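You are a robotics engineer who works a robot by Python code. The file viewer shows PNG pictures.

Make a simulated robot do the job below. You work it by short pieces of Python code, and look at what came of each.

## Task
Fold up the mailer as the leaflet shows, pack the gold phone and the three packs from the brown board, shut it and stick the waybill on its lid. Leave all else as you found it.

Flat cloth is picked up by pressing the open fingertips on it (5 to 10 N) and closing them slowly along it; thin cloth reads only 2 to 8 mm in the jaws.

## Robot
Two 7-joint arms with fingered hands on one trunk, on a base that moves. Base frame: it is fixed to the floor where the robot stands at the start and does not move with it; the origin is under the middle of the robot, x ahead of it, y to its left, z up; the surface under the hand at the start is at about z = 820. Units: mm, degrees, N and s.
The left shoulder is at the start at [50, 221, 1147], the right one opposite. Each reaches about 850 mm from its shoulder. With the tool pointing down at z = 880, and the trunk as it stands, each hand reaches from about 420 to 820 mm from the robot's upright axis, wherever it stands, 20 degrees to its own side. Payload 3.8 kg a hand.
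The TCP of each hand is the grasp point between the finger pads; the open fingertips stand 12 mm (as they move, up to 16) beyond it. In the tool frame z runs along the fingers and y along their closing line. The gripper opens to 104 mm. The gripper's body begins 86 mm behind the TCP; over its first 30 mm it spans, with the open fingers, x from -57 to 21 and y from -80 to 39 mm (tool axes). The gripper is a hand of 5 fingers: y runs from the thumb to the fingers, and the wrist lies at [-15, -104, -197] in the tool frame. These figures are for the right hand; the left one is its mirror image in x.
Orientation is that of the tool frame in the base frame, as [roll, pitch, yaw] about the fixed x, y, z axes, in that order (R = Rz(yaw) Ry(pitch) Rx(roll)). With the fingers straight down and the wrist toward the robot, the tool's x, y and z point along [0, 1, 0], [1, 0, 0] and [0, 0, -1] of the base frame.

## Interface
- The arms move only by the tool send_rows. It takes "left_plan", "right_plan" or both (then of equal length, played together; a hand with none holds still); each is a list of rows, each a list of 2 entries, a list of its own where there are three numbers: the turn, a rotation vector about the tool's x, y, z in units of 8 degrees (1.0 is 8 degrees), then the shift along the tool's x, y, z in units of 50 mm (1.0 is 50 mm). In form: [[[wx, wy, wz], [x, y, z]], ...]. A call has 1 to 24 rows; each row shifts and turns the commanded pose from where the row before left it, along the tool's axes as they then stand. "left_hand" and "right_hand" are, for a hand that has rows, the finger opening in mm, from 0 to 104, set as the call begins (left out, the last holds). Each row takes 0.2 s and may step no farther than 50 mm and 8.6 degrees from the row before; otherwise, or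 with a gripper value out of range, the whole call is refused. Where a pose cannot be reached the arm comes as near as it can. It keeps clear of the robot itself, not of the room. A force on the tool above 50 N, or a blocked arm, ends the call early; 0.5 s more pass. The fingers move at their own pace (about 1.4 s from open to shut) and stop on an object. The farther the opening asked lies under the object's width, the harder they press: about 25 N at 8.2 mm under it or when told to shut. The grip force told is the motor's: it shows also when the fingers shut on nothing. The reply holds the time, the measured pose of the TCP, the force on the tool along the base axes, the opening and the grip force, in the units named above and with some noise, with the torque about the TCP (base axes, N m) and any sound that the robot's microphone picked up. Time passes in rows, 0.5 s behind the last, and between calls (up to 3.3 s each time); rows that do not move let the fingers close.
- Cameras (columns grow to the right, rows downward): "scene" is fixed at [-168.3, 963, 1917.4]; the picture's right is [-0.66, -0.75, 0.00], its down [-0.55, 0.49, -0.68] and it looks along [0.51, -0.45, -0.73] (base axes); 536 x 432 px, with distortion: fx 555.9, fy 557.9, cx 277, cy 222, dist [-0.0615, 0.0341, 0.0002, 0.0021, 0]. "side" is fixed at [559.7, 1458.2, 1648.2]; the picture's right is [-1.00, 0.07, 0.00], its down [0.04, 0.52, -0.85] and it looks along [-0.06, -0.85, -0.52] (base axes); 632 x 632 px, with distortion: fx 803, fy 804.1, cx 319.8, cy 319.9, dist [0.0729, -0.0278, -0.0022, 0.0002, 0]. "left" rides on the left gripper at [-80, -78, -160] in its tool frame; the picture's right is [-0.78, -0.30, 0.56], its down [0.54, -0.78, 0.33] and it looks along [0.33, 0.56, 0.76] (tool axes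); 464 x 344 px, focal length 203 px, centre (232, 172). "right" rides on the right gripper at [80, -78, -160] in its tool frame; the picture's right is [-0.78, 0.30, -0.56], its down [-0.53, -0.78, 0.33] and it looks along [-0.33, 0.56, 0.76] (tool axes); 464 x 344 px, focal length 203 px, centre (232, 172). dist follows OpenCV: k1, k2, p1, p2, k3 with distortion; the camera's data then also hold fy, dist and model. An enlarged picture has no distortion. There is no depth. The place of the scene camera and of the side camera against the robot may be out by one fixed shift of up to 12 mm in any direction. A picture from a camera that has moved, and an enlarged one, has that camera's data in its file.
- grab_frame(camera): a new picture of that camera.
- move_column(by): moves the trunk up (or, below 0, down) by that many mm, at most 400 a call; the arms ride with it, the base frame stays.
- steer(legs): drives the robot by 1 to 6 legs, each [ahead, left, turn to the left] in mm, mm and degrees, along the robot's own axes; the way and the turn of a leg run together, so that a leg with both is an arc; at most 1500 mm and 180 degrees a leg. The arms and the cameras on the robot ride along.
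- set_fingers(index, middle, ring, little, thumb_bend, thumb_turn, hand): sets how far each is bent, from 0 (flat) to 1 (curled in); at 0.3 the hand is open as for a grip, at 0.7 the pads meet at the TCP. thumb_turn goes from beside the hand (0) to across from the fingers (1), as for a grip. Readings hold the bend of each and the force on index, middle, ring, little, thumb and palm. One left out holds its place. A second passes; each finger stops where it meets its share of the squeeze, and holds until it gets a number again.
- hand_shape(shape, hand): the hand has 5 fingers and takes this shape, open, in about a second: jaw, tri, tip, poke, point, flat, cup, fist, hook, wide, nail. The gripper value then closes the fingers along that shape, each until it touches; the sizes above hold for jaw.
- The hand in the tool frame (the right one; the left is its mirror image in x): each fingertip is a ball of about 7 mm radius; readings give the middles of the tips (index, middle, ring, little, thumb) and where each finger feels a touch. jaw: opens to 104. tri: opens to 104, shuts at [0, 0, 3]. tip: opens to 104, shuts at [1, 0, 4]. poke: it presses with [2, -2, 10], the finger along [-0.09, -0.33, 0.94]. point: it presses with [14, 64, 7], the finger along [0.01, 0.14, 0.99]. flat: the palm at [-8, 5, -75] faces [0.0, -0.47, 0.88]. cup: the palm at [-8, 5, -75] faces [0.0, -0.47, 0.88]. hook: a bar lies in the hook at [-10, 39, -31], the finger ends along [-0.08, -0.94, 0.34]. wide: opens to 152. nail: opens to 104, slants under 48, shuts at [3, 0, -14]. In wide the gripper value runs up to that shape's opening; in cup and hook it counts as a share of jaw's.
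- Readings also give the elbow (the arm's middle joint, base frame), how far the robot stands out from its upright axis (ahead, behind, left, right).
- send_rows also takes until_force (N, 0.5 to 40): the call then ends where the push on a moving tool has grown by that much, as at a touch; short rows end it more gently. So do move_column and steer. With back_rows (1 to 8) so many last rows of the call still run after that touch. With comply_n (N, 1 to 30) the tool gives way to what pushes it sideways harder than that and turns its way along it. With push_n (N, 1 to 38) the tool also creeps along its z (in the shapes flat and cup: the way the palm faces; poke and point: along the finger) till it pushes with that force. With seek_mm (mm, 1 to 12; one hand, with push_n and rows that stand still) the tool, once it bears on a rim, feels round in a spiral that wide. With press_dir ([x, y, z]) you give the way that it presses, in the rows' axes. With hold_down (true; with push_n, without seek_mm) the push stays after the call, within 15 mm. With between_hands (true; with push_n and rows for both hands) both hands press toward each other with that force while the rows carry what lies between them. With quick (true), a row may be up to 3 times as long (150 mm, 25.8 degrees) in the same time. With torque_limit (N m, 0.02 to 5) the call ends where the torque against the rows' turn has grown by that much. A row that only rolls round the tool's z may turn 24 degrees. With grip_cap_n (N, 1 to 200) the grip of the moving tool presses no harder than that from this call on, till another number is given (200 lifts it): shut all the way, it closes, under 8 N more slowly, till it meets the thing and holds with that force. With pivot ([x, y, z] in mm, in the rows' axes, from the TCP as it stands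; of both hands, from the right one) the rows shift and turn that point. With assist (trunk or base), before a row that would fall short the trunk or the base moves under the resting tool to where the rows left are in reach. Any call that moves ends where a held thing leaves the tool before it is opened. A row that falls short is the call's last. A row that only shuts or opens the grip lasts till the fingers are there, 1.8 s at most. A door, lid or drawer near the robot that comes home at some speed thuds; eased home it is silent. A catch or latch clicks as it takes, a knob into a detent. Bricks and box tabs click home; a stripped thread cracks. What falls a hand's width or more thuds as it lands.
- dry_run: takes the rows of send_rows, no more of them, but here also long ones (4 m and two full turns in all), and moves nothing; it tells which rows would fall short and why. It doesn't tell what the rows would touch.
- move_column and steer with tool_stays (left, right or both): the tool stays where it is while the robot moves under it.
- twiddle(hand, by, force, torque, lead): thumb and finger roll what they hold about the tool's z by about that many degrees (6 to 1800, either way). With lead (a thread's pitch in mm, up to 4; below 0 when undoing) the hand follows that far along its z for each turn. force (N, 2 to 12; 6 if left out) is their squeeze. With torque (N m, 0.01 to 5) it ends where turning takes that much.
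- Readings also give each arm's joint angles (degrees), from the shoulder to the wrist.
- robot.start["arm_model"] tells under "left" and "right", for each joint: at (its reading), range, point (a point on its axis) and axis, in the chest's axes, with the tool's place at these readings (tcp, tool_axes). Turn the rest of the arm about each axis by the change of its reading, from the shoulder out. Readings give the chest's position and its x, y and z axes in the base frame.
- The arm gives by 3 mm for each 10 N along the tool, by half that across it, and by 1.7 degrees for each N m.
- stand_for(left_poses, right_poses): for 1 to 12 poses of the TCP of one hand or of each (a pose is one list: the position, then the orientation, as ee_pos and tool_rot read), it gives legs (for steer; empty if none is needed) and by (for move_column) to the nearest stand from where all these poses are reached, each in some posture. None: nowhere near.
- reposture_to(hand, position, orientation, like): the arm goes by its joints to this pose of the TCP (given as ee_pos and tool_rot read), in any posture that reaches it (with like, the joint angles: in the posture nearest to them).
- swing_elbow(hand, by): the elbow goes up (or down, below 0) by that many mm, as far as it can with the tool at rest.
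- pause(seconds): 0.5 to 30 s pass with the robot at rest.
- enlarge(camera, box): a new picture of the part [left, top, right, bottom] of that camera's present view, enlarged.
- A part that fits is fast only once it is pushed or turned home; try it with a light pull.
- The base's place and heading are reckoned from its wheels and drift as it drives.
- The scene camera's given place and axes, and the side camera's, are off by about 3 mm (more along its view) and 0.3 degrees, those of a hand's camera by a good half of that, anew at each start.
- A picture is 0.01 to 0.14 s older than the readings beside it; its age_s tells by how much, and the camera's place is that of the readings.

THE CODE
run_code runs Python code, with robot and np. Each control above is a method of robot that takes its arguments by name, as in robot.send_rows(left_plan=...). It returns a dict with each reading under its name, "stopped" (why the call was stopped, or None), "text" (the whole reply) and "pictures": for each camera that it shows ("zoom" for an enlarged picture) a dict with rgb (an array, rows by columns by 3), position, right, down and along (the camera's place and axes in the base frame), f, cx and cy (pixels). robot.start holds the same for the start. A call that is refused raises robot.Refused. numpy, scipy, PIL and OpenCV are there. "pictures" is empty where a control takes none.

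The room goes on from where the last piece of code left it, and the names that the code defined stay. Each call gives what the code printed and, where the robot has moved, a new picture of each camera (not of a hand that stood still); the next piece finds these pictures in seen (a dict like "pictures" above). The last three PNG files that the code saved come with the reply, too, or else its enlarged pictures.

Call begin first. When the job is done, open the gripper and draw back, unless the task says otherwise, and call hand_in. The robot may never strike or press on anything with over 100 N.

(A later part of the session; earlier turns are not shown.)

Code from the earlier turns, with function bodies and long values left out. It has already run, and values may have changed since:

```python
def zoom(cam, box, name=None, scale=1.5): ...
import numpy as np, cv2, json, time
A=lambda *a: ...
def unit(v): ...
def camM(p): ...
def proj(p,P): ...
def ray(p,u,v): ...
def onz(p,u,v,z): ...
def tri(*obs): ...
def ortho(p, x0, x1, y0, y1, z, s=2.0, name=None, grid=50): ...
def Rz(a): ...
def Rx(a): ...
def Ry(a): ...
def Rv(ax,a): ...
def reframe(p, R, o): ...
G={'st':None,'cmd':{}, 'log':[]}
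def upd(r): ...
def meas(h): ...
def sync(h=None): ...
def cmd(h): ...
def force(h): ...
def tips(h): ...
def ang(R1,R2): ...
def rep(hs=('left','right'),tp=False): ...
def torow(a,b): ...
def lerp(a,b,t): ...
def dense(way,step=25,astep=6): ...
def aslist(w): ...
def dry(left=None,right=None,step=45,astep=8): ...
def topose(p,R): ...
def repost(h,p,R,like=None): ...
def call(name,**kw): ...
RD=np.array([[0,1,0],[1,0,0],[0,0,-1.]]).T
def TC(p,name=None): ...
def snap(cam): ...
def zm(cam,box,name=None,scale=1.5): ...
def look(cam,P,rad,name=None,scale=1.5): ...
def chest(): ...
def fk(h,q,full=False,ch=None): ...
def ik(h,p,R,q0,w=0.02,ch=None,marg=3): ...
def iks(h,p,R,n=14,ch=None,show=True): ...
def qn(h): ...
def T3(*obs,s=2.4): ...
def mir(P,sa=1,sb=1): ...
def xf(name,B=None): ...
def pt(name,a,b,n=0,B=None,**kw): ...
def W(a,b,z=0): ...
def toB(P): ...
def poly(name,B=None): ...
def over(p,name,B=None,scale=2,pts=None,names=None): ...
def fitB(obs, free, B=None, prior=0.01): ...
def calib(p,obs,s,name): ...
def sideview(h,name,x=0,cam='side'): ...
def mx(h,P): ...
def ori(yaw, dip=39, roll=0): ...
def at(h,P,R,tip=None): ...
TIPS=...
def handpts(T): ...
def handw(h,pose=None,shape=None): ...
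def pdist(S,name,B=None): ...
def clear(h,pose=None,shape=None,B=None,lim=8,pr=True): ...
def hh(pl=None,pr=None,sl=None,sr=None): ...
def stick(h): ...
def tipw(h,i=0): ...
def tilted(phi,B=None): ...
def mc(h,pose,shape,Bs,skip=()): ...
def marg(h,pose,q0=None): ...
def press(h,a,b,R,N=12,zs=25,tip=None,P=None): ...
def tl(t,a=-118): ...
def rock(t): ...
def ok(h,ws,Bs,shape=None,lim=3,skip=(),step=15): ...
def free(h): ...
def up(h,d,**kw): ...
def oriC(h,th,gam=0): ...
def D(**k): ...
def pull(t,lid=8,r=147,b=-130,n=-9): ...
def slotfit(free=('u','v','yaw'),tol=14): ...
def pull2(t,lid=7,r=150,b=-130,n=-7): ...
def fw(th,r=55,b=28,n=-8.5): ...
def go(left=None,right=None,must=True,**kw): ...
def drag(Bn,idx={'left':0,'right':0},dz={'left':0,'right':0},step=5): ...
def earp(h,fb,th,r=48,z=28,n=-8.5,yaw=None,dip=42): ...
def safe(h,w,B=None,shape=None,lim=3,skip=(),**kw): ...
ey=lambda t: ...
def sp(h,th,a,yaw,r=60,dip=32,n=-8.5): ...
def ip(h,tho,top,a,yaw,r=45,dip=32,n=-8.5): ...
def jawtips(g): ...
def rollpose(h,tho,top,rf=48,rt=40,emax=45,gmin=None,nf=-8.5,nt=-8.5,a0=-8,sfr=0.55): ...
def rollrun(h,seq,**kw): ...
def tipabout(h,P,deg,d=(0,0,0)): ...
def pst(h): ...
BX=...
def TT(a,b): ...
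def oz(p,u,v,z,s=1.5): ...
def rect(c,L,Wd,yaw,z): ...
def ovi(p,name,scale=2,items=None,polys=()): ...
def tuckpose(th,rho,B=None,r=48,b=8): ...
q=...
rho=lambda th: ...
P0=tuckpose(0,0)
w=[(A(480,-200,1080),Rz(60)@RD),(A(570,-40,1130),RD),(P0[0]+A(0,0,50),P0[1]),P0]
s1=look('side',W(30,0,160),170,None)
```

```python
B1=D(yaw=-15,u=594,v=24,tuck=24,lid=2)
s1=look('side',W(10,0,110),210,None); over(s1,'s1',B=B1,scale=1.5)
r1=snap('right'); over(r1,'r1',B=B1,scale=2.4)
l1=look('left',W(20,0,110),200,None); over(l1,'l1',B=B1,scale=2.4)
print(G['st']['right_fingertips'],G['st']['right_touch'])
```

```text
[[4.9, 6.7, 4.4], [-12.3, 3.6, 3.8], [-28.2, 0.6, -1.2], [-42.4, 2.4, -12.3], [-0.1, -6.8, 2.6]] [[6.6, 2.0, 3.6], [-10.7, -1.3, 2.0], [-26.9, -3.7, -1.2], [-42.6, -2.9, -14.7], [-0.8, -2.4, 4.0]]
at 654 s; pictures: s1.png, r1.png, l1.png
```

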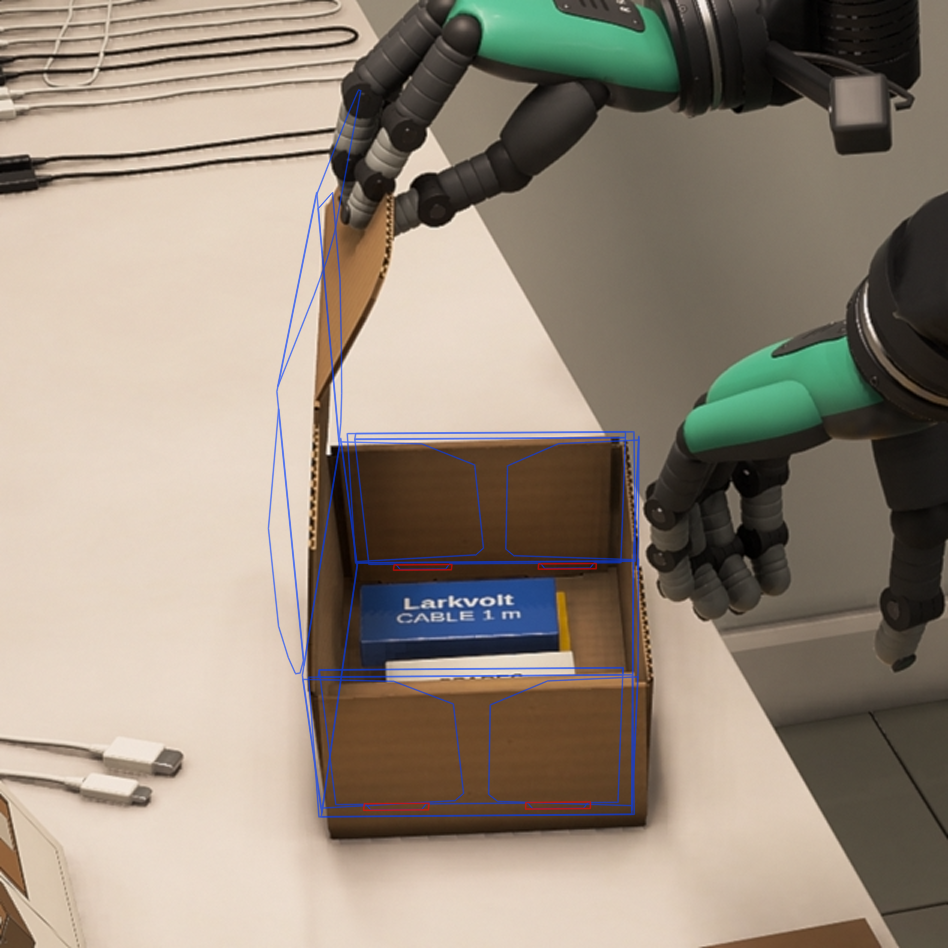

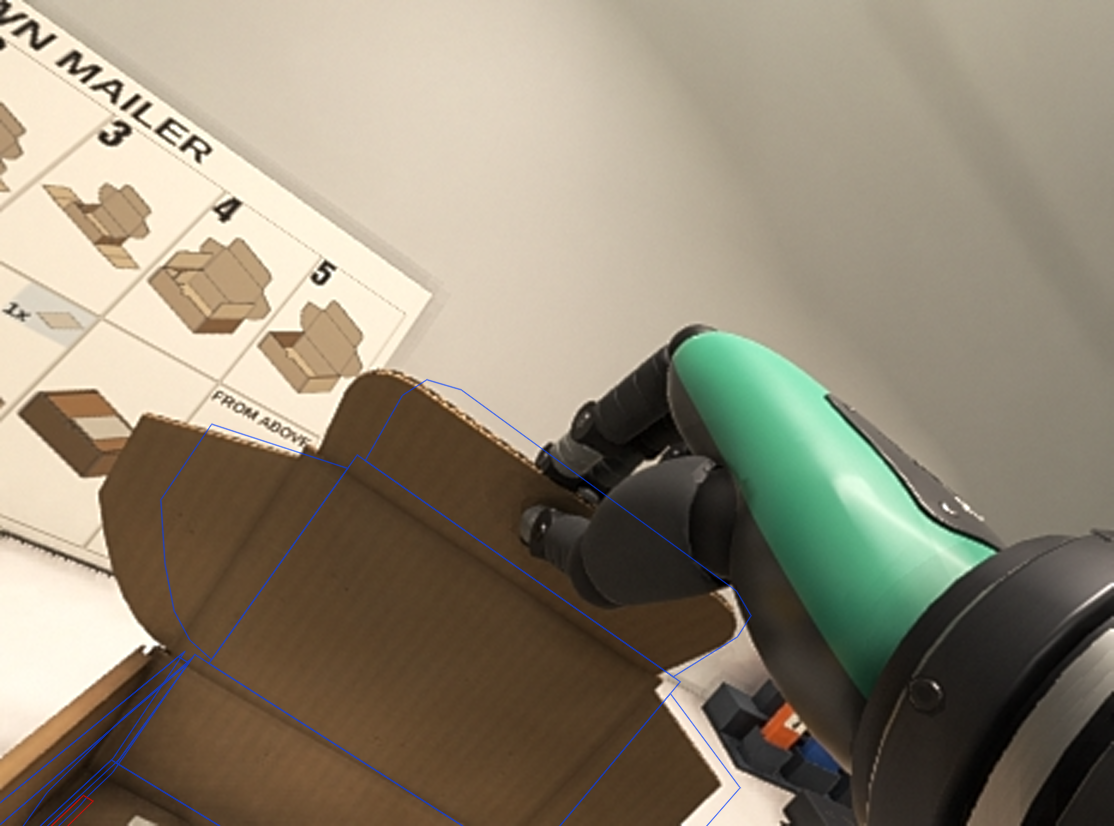

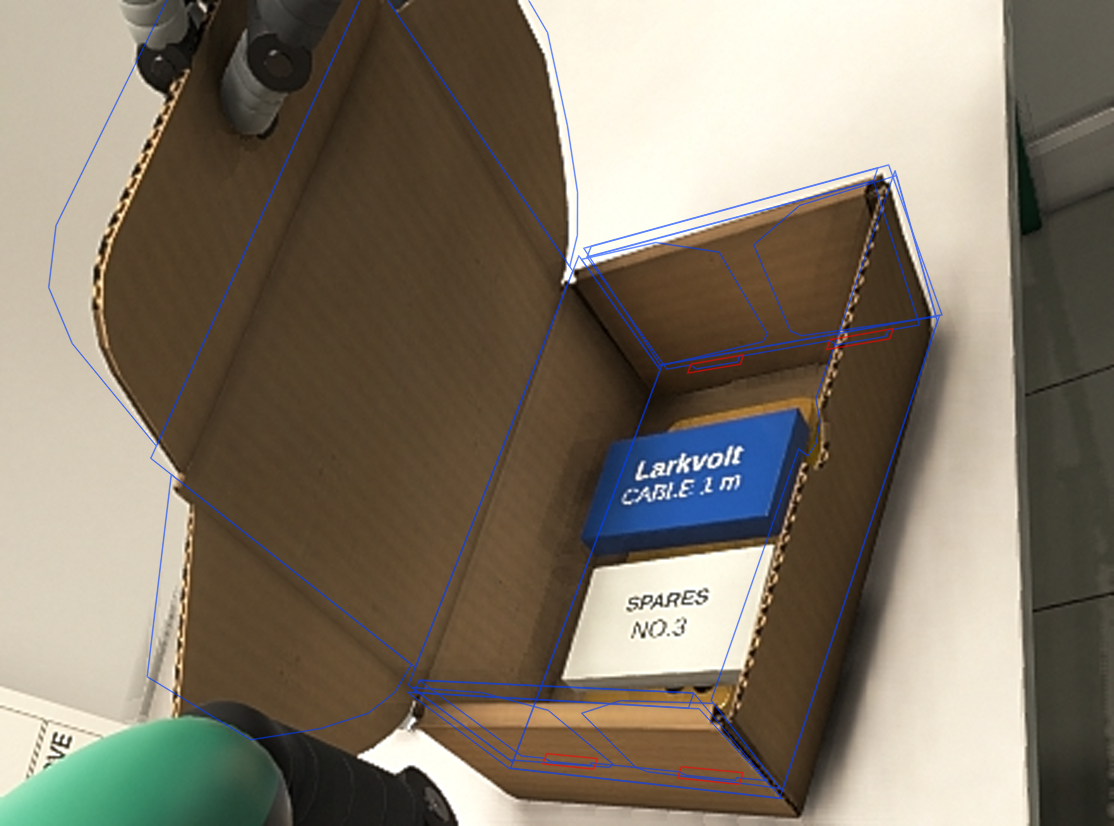

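```python
obs=[(l1,'base',-68.5,108,802,816,2.4),(l1,'F',-137.5,105,733,722,2.4),(l1,'F',-137.5,-105,882,190,2.4),(l1,'lid',268,97,176,487,2.4),(l1,'F',-137.5,10,803,465,2.4),
(r1,'wL',240,159,148,415,2.4),(r1,'wL',195,159,100,494,2.4),(r1,'wR',240,-159,720,783,2.4),(r1,'lid',268,-97,655,687,2.4),(s1,'lid',268,97,318,405,1.5),(s1,'tuck',332,73,383,278,1.5),(l1,'tuck',332,73,106,250,2.4)]
B1=fitB(obs,['u','v','yaw','B','lid','tuck'],B1); print(B1)
over(l1,'l1',B=B1,scale=2.4); over(s1,'s1',B=B1,scale=1.5)
def inpan(P,name,B):
    o=pt(name,0,0,0,B); return np.array([pt(name,1,0,0,B)-o,pt(name,0,1,0,B)-o,pt(name,0,0,1,B)-o])@(P-o)
for i in range(5): print(inpan(tipw('right',i),'tuck',B1))
```

```text
{'u': 592.4, 'v': 35.6, 'yaw': -12.1, 'B': 79.0, 'lid': 18.5, 'tuck': 21.2} res [1.  0.8 1.7 2.6 0.7 0.3 3.9 2.1 2.7 3.5 9.8 2.7]
{'u': 592.4, 'v': 35.6, 'yaw': -12.1, 'F': 87.3, 'B': 79.0, 'lid': 18.5, 'wR': 0, 'eFL': 90, 'eBL': 90, 'eFR': 90, 'eBR': 90, 'oR': 91.1, 'sR': 90, 'iR': 90, 'oL': 89.2, 'sL': 90, 'iL': 90, 'tuck': 21.2, 'wL': 0}
[320.   11.1  -7.7]
[317.9  -6.2  -7.8]
[320.2 -23.   -6.5]
[329.8 -38.3  -7.5]
[317.    4.    4.5]
at 654 s; pictures: l1.png, s1.png
```

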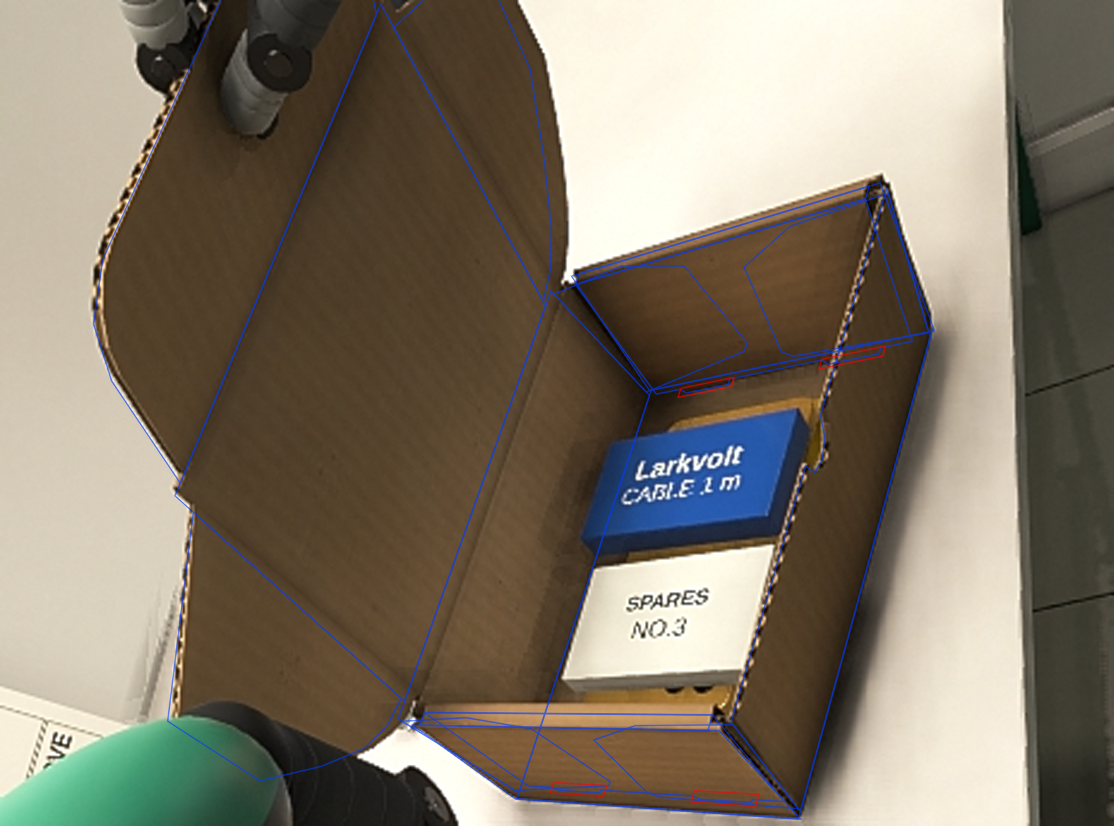

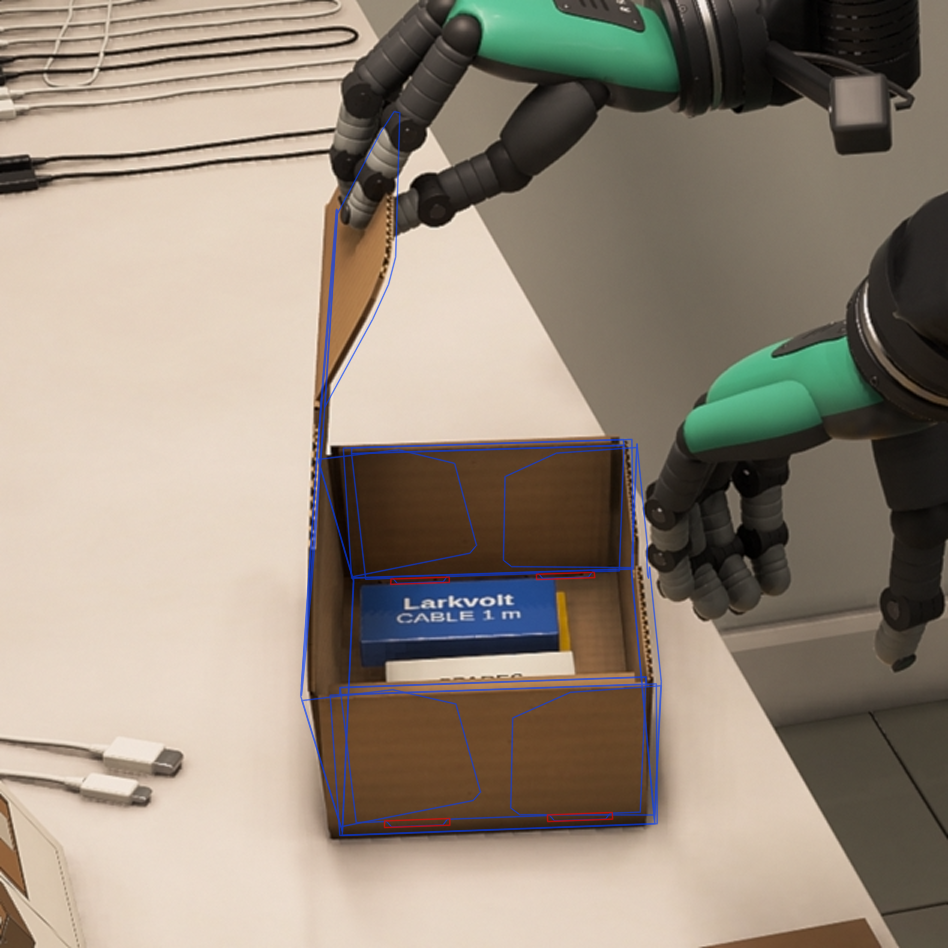

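```python
BX.update(u=594,v=35.3,yaw=-12.1,B=84,lid=11,tuck=22)
print([inpan(tipw('right',i),'tuck',BX) for i in (0,4)])
p,R=meas('right'); pin=p+R@A(0,0,3.5); print(inpan(pin,'tuck',BX))
def tp2(th,lid,rh,yawh=0):
    B=D(tuck=th,lid=lid); R=Rz(yawh)@Ry(-rh)@RD
    return (pt('tuck',318,5,0,B)-R@A(0,0,3.5),R)
print(tp2(22,11,46.7)[0],cmd('right')[0])
for th,lid,rh in ((35,8,52),(47,6,58),(58,5,64),(70,5,70)):
    go(right=tp2(th,lid,rh),step=5,astep=4); print(th,G['st']['right_moment'])
    if np.linalg.norm(force('right'))>16: break
s1=look('side',W(10,0,110),210,None); over(s1,'s1',B=D(tuck=th,lid=lid),scale=1.5)
l1=look('left',W(20,0,130),220,None); over(l1,'l1',B=D(tuck=th,lid=lid),scale=2.4)
```

```text
[array([319.4,  11.1,  -4.4]), array([316. ,   3.9,   7.8])]
[317.5   5.2   1.2]
[ 631.9   31.7 1068.4] [ 633.1   32.  1062.9]
right p [ 629.1   30.  1063.6] err [-2.  -1.9 -0.3] 0.1deg F [-1.1 -0.5  1.8] gap 0.0 gf 20.2 ff [17.4, 2.7, 2.9, 2.5, 25.5, 0.0]
35 [-0.1, 0.18, -0.04]
right p [ 628.3   31.6 1060.4] err [-0.8 -0.7  2.5] 0.2deg F [-1.6 -0.   5.2] gap 0.0 gf 19.3 ff [11.7, 4.2, 4.1, 3.1, 20.6, 0.1]
47 [-0.24, 0.13, 0.08]
right p [ 625.9   32.4 1053.5] err [ 0.  -0.5  2.8] 0.4deg F [-2.1  0.7  7. ] gap 0.0 gf 19.9 ff [11.5, 4.7, 4.4, 2.9, 19.5, 0.1]
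58 [-0.24, 0.04, -0.03]
right p [ 619.8   32.7 1044.8] err [-1.3 -1.2  3.8] 0.6deg F [-0.4  1.8  6.3] gap 0.0 gf 20.5 ff [11.6, 4.9, 5.8, 1.7, 18.4, 0.1]
70 [-0.24, -0.03, -0.1]
at 658 s; pictures: scene, right, side, s1.png, l1.png
```

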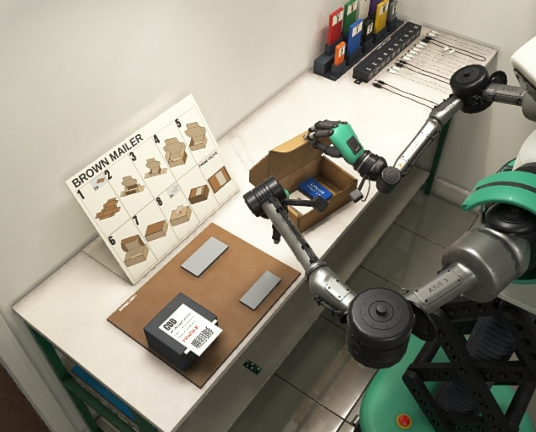

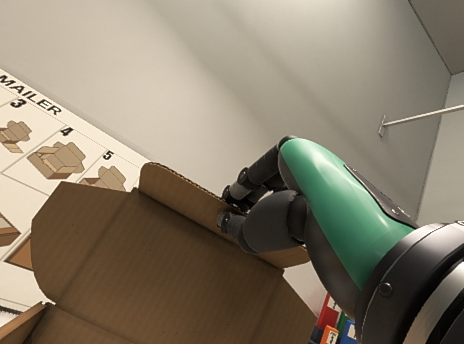

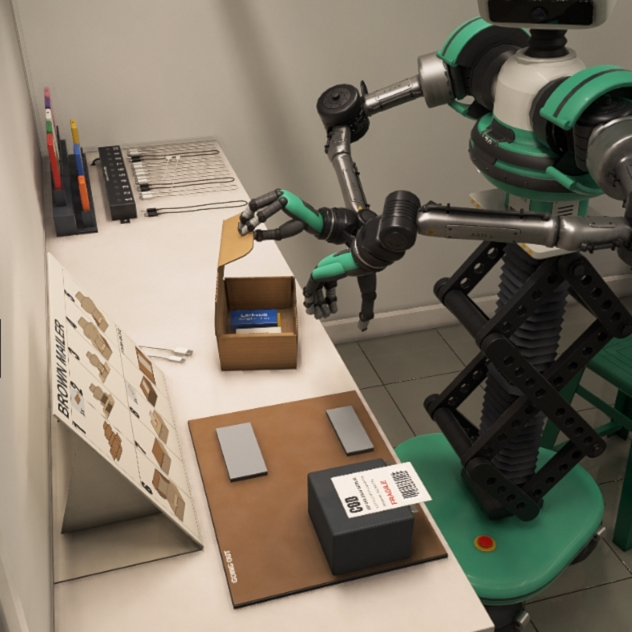

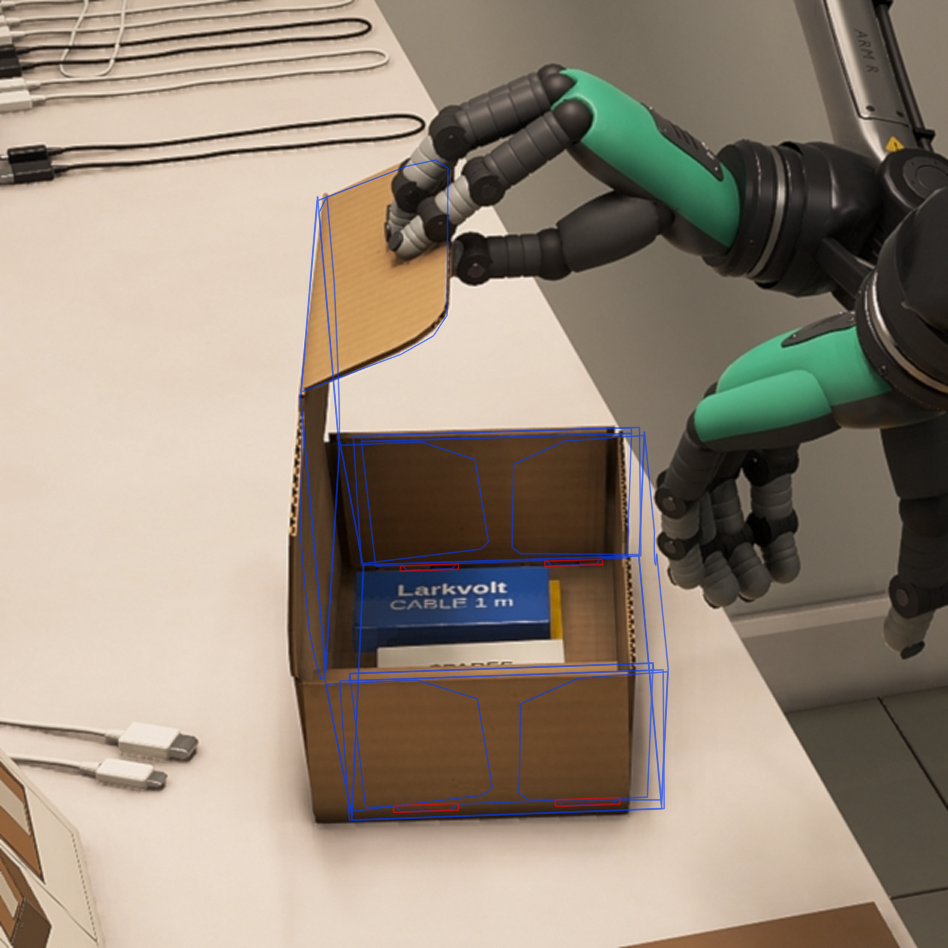

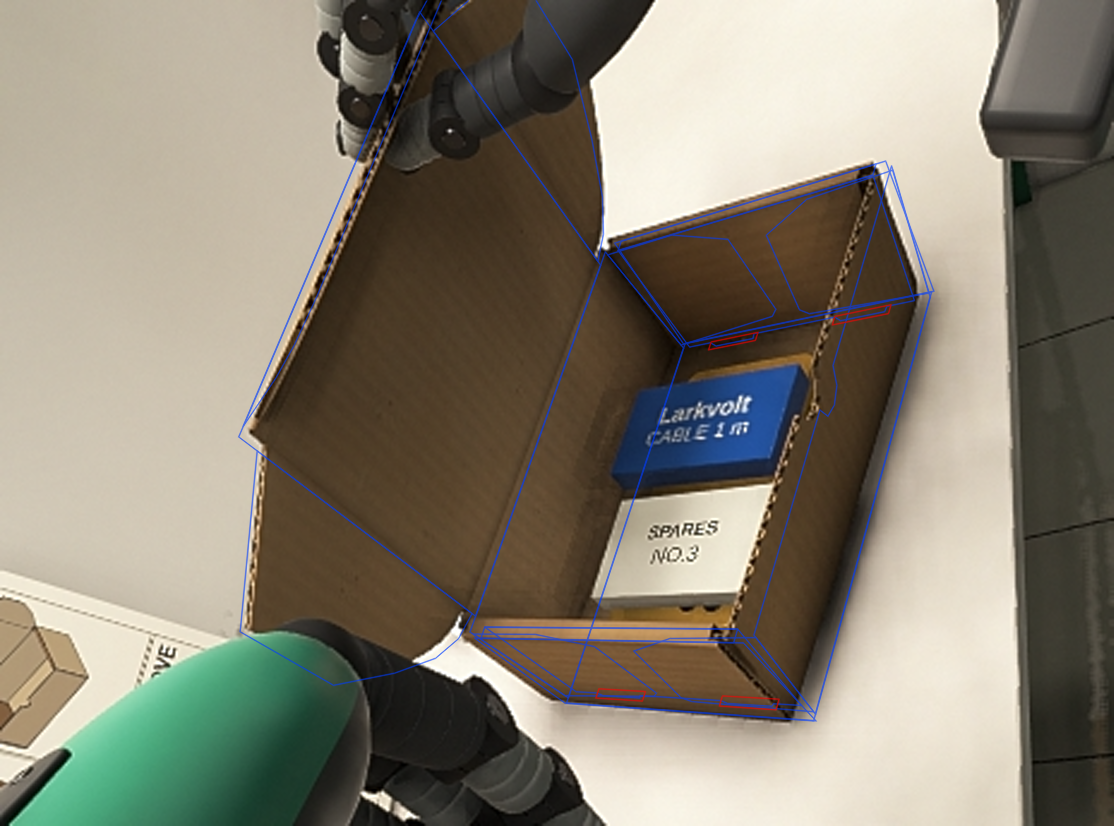

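```python
BX.update(u=604.5,v=36,yaw=-13,B=86,lid=8,tuck=64)
p,R=meas('right'); pin=p+R@A(0,0,3.5); print(inpan(pin,'tuck',BX))
for th,lid,rh in ((76,7,75),(88,6,81),(100,6,87)):
    go(right=tp2(th,lid,rh),step=5,astep=4); print(th,G['st']['right_moment'])
    if np.linalg.norm(force('right'))>16: break
s1=look('side',W(10,0,110),210,None); over(s1,'s1',B=D(tuck=th,lid=lid),scale=1.5)
l1=look('left',W(20,0,130),220,None); over(l1,'l1',B=D(tuck=th,lid=lid),scale=2.4)
```

```text
[316.9   1.   -3.8]
right p [ 618.4   35.8 1034.1] err [ 0.6 -1.5  1.7] 0.5deg F [-0.8 -3.2  5.6] gap 0.0 gf 20.3 ff [10.3, 4.4, 5.8, 1.5, 17.1, 0.0]
76 [-0.21, -0.04, -0.05]
right p [ 620.4   34.7 1024. ] err [ 1.4 -2.2  1.4] 0.7deg F [-2.1  0.3  5.4] gap 0.0 gf 20.1 ff [10.2, 5.3, 7.2, 1.7, 18.7, 0.1]
88 [-0.23, -0.09, -0.1]
right p [ 619.8   34.6 1014.8] err [-0.3 -2.2  3. ] 0.4deg F [-1.1 -0.1  5.9] gap 0.0 gf 19.9 ff [10.4, 4.6, 7.8, 0.6, 18.0, 0.1]
100 [-0.16, -0.13, -0.08]
at 661 s; pictures: scene, right, side, s1.png, l1.png
```

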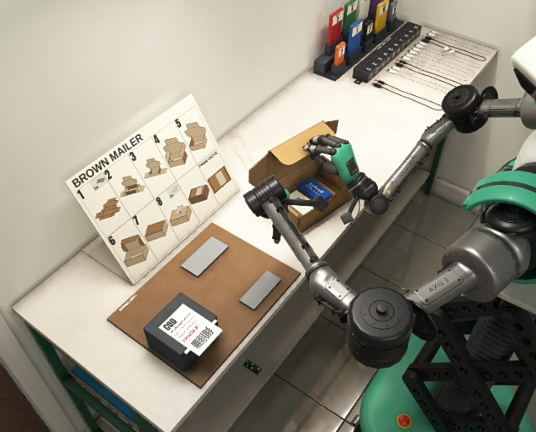

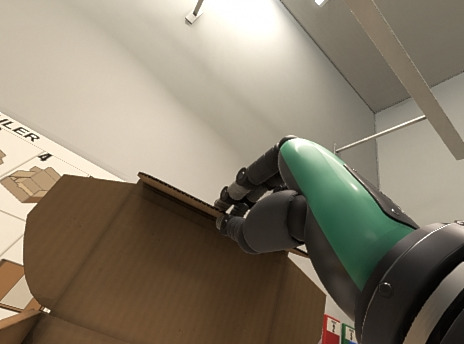

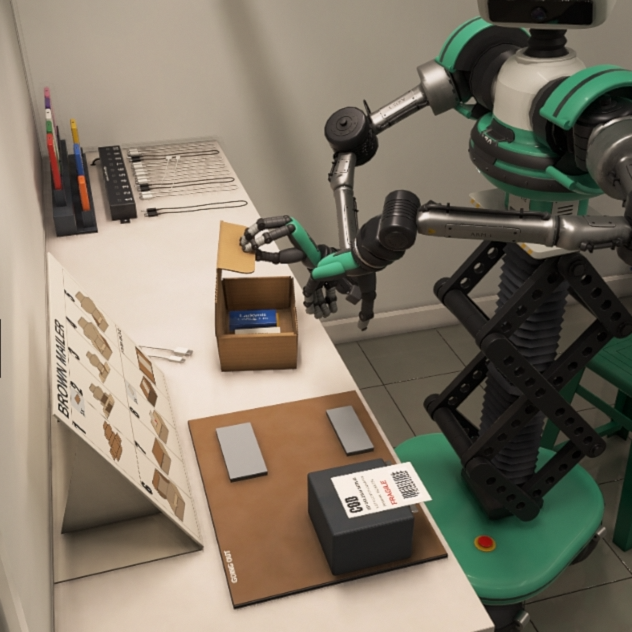

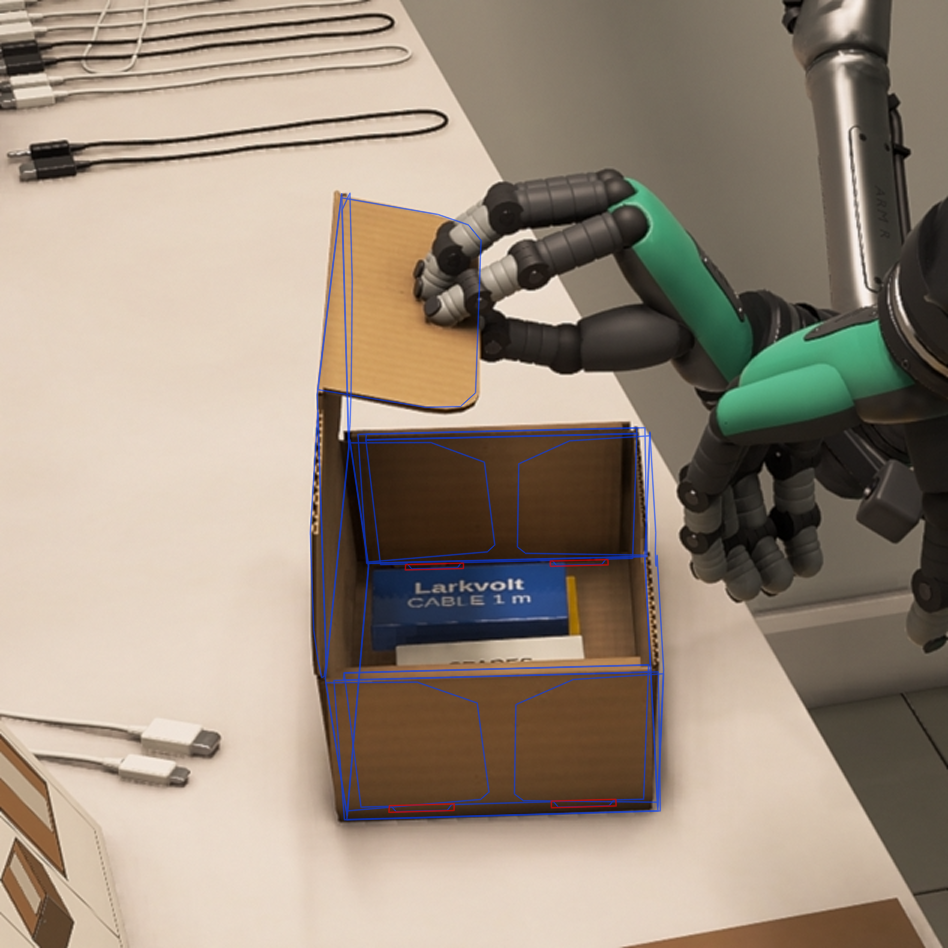

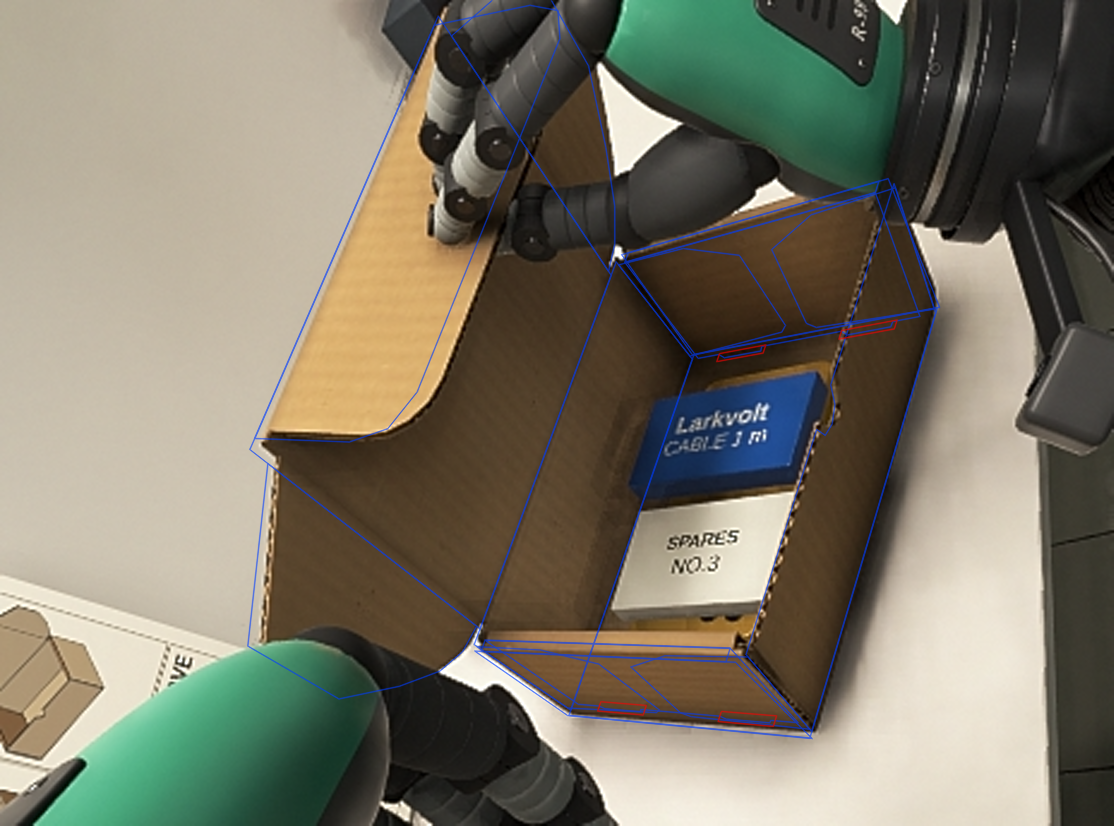

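```python
go(right=tp2(80,7,79),step=5,astep=4)
p,R=cmd('right'); c=A(604.5,36,p[2])
w=[(c+Rz(a)@(p-c)+A(-a*0.9,-a*0.5,0),Rz(a)@R) for a in (5,10,16)]
go(right=w,step=5,astep=2)
BX.update(u=590,v=28,yaw=0,lid=7,tuck=80)
s1=look('side',W(10,0,110),210,None); over(s1,'s1',scale=1.5)
l1=look('left',W(20,0,130),220,None); over(l1,'l1',scale=2.4)
```

```text
right p [ 617.6   36.6 1027.7] err [ 0.3 -0.8 -1. ] 0.4deg F [0.  1.1 2.9] gap 0.0 gf 20.3 ff [12.2, 4.2, 3.6, 0.7, 16.8, 0.0]
right p [ 602.5   32.  1029.2] err [ 0.6 -0.9  0.5] 0.5deg F [0.5 0.8 2.1] gap 0.0 gf 19.9 ff [12.8, 4.9, 4.0, 0.3, 18.3, 0.0]
at 664 s; pictures: scene, right, side, s1.png, l1.png
```

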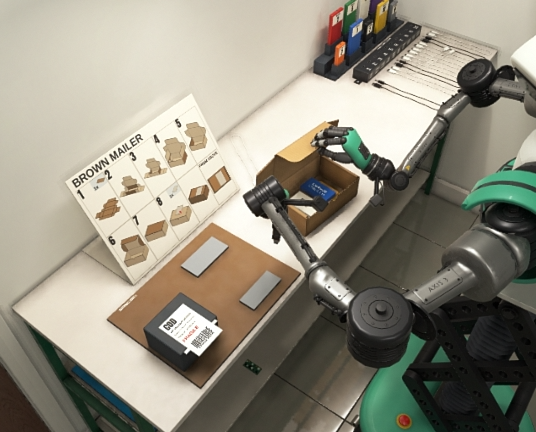

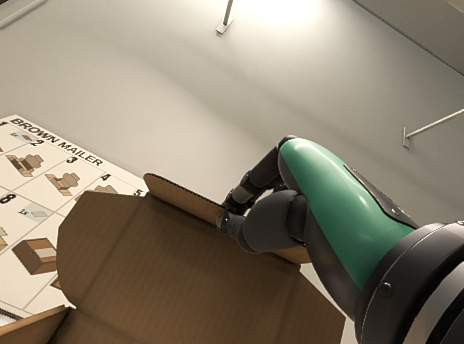

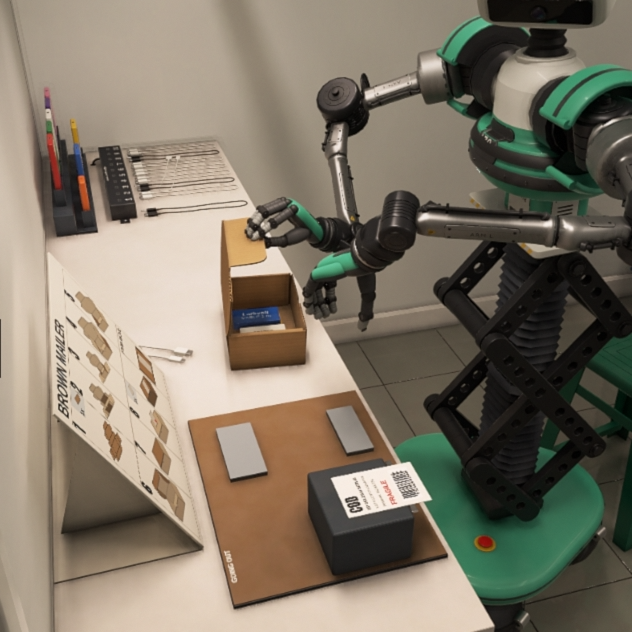

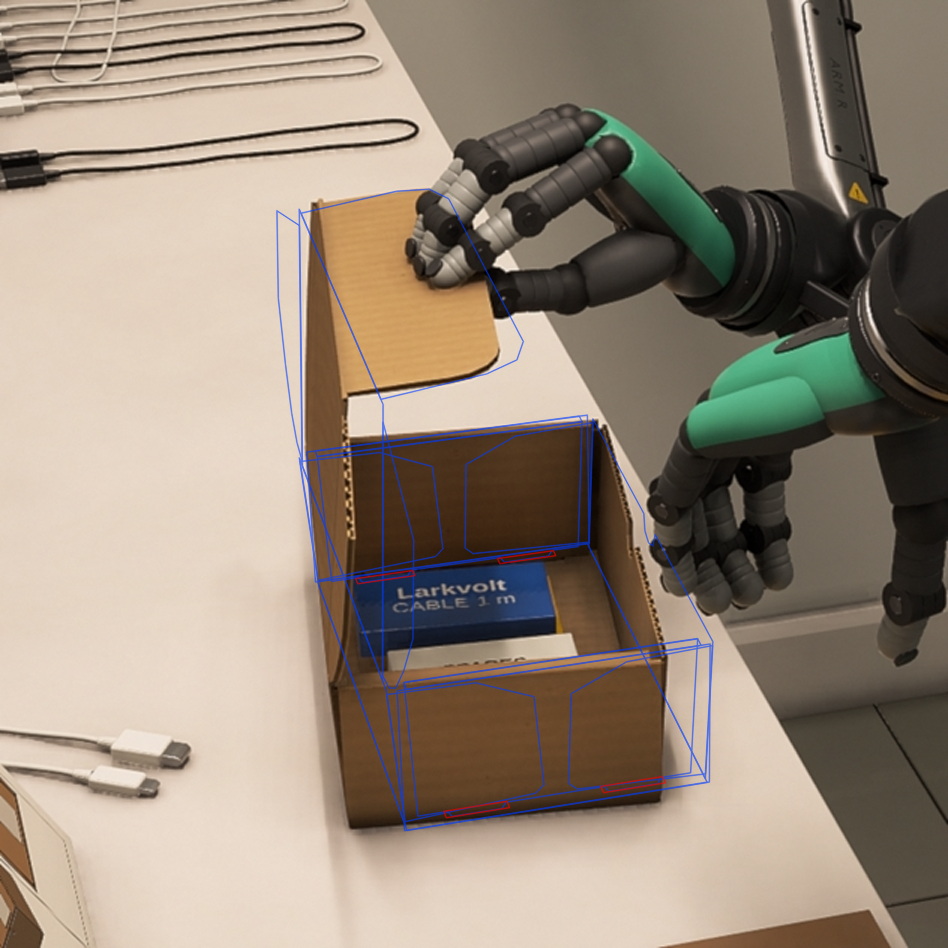

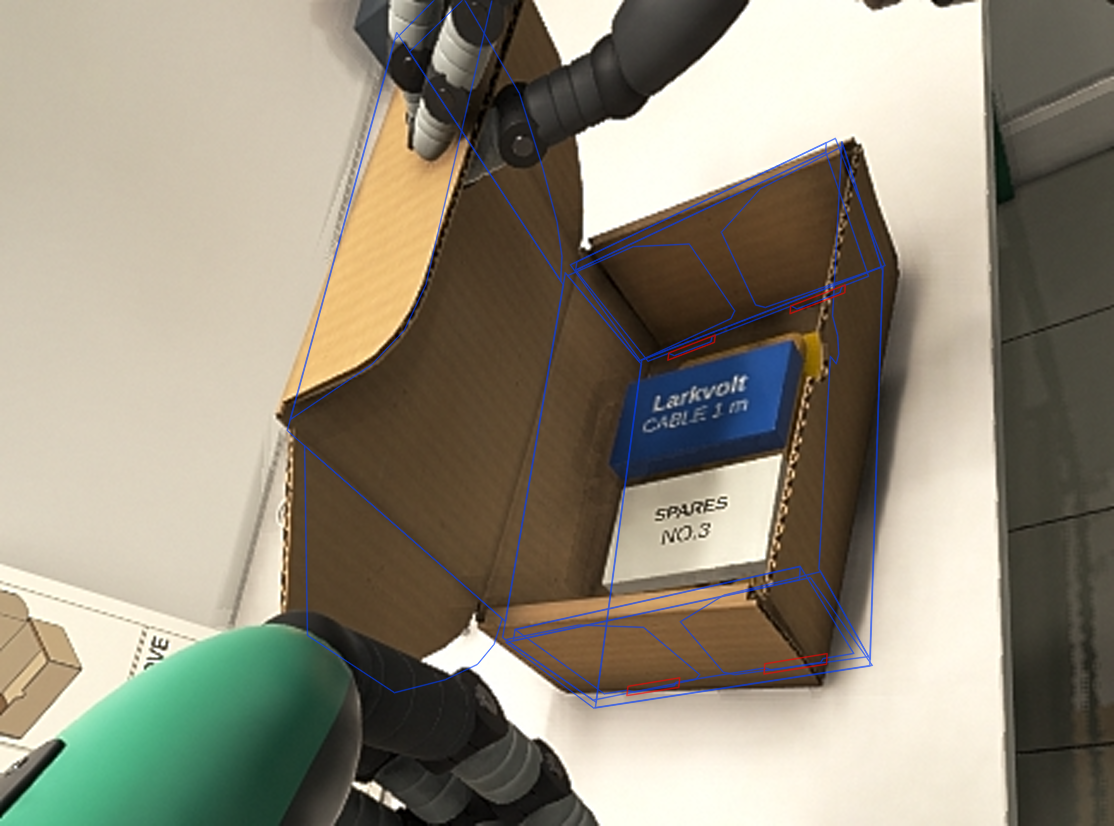

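```python
p,R=cmd('right')
R2=Rz(4)@Ry(-66)@RD
p2=p+A(6,-1,13)
go(right=(p2,R2),step=4,astep=4)
go(right=(p2,R2),rg=44,hold=6,grip_cap_n=200)
pst('right')
go(right=[(p2-R2[:,2]*45,R2)],step=12)
go(right=[(p2-R2[:,2]*70+A(-20,-120,-10),Rz(35)@Ry(-40)@RD)],step=25)
BX.update(u=594.5,v=31,yaw=-7,lid=3,tuck=63)
s1=look('side',W(10,0,110),210,None); over(s1,'s1',scale=1.5)
l1=look('left',W(20,0,130),220,None); over(l1,'l1',scale=2.4)
r1=snap('right'); over(r1,'r1',scale=2.4)
```

```text
right p [ 608.4   30.6 1041.9] err [ 0.4 -1.3  0.2] 0.4deg F [1.4 0.8 1.1] gap 0.0 gf 20.1 ff [12.1, 3.3, 1.8, 0.3, 16.4, 0.1]
right p [ 608.2   30.4 1041.5] err [ 0.3 -1.4 -0.2] 0.1deg F [-0.  -0.2 -0.2] gap 42.4 gf 0.1 ff [0.0, 0.0, 0.1, 0.0, 0.0, 0.0]
gap 42.4 ff [0.0, 0.0, 0.1, 0.0, 0.0, 0.0] F [-0.  -0.2 -0.2] idx [ 33.3   9.8 245.9] mid [ 34.6  -7.4 245.5] th [  8.3   1.5 192.8]
right p [ 567.    27.7 1059.6] err [ 0.1 -1.2 -0.4] 0.1deg F [-0.4 -0.1  0.1] gap 42.4 gf 0.1 ff [0.1, 0.0, 0.0, 0.1, 0.0, 0.1]
right p [ 523.4  -91.7 1058.6] err [-0.8  0.9 -1.6] 0.2deg F [ 0.2 -0.  -0.5] gap 42.4 gf 0.0 ff [0.0, 0.0, 0.0, 0.0, 0.0, 0.0]
at 671 s; pictures: scene, right, side, s1.png, l1.png, r1.png
```

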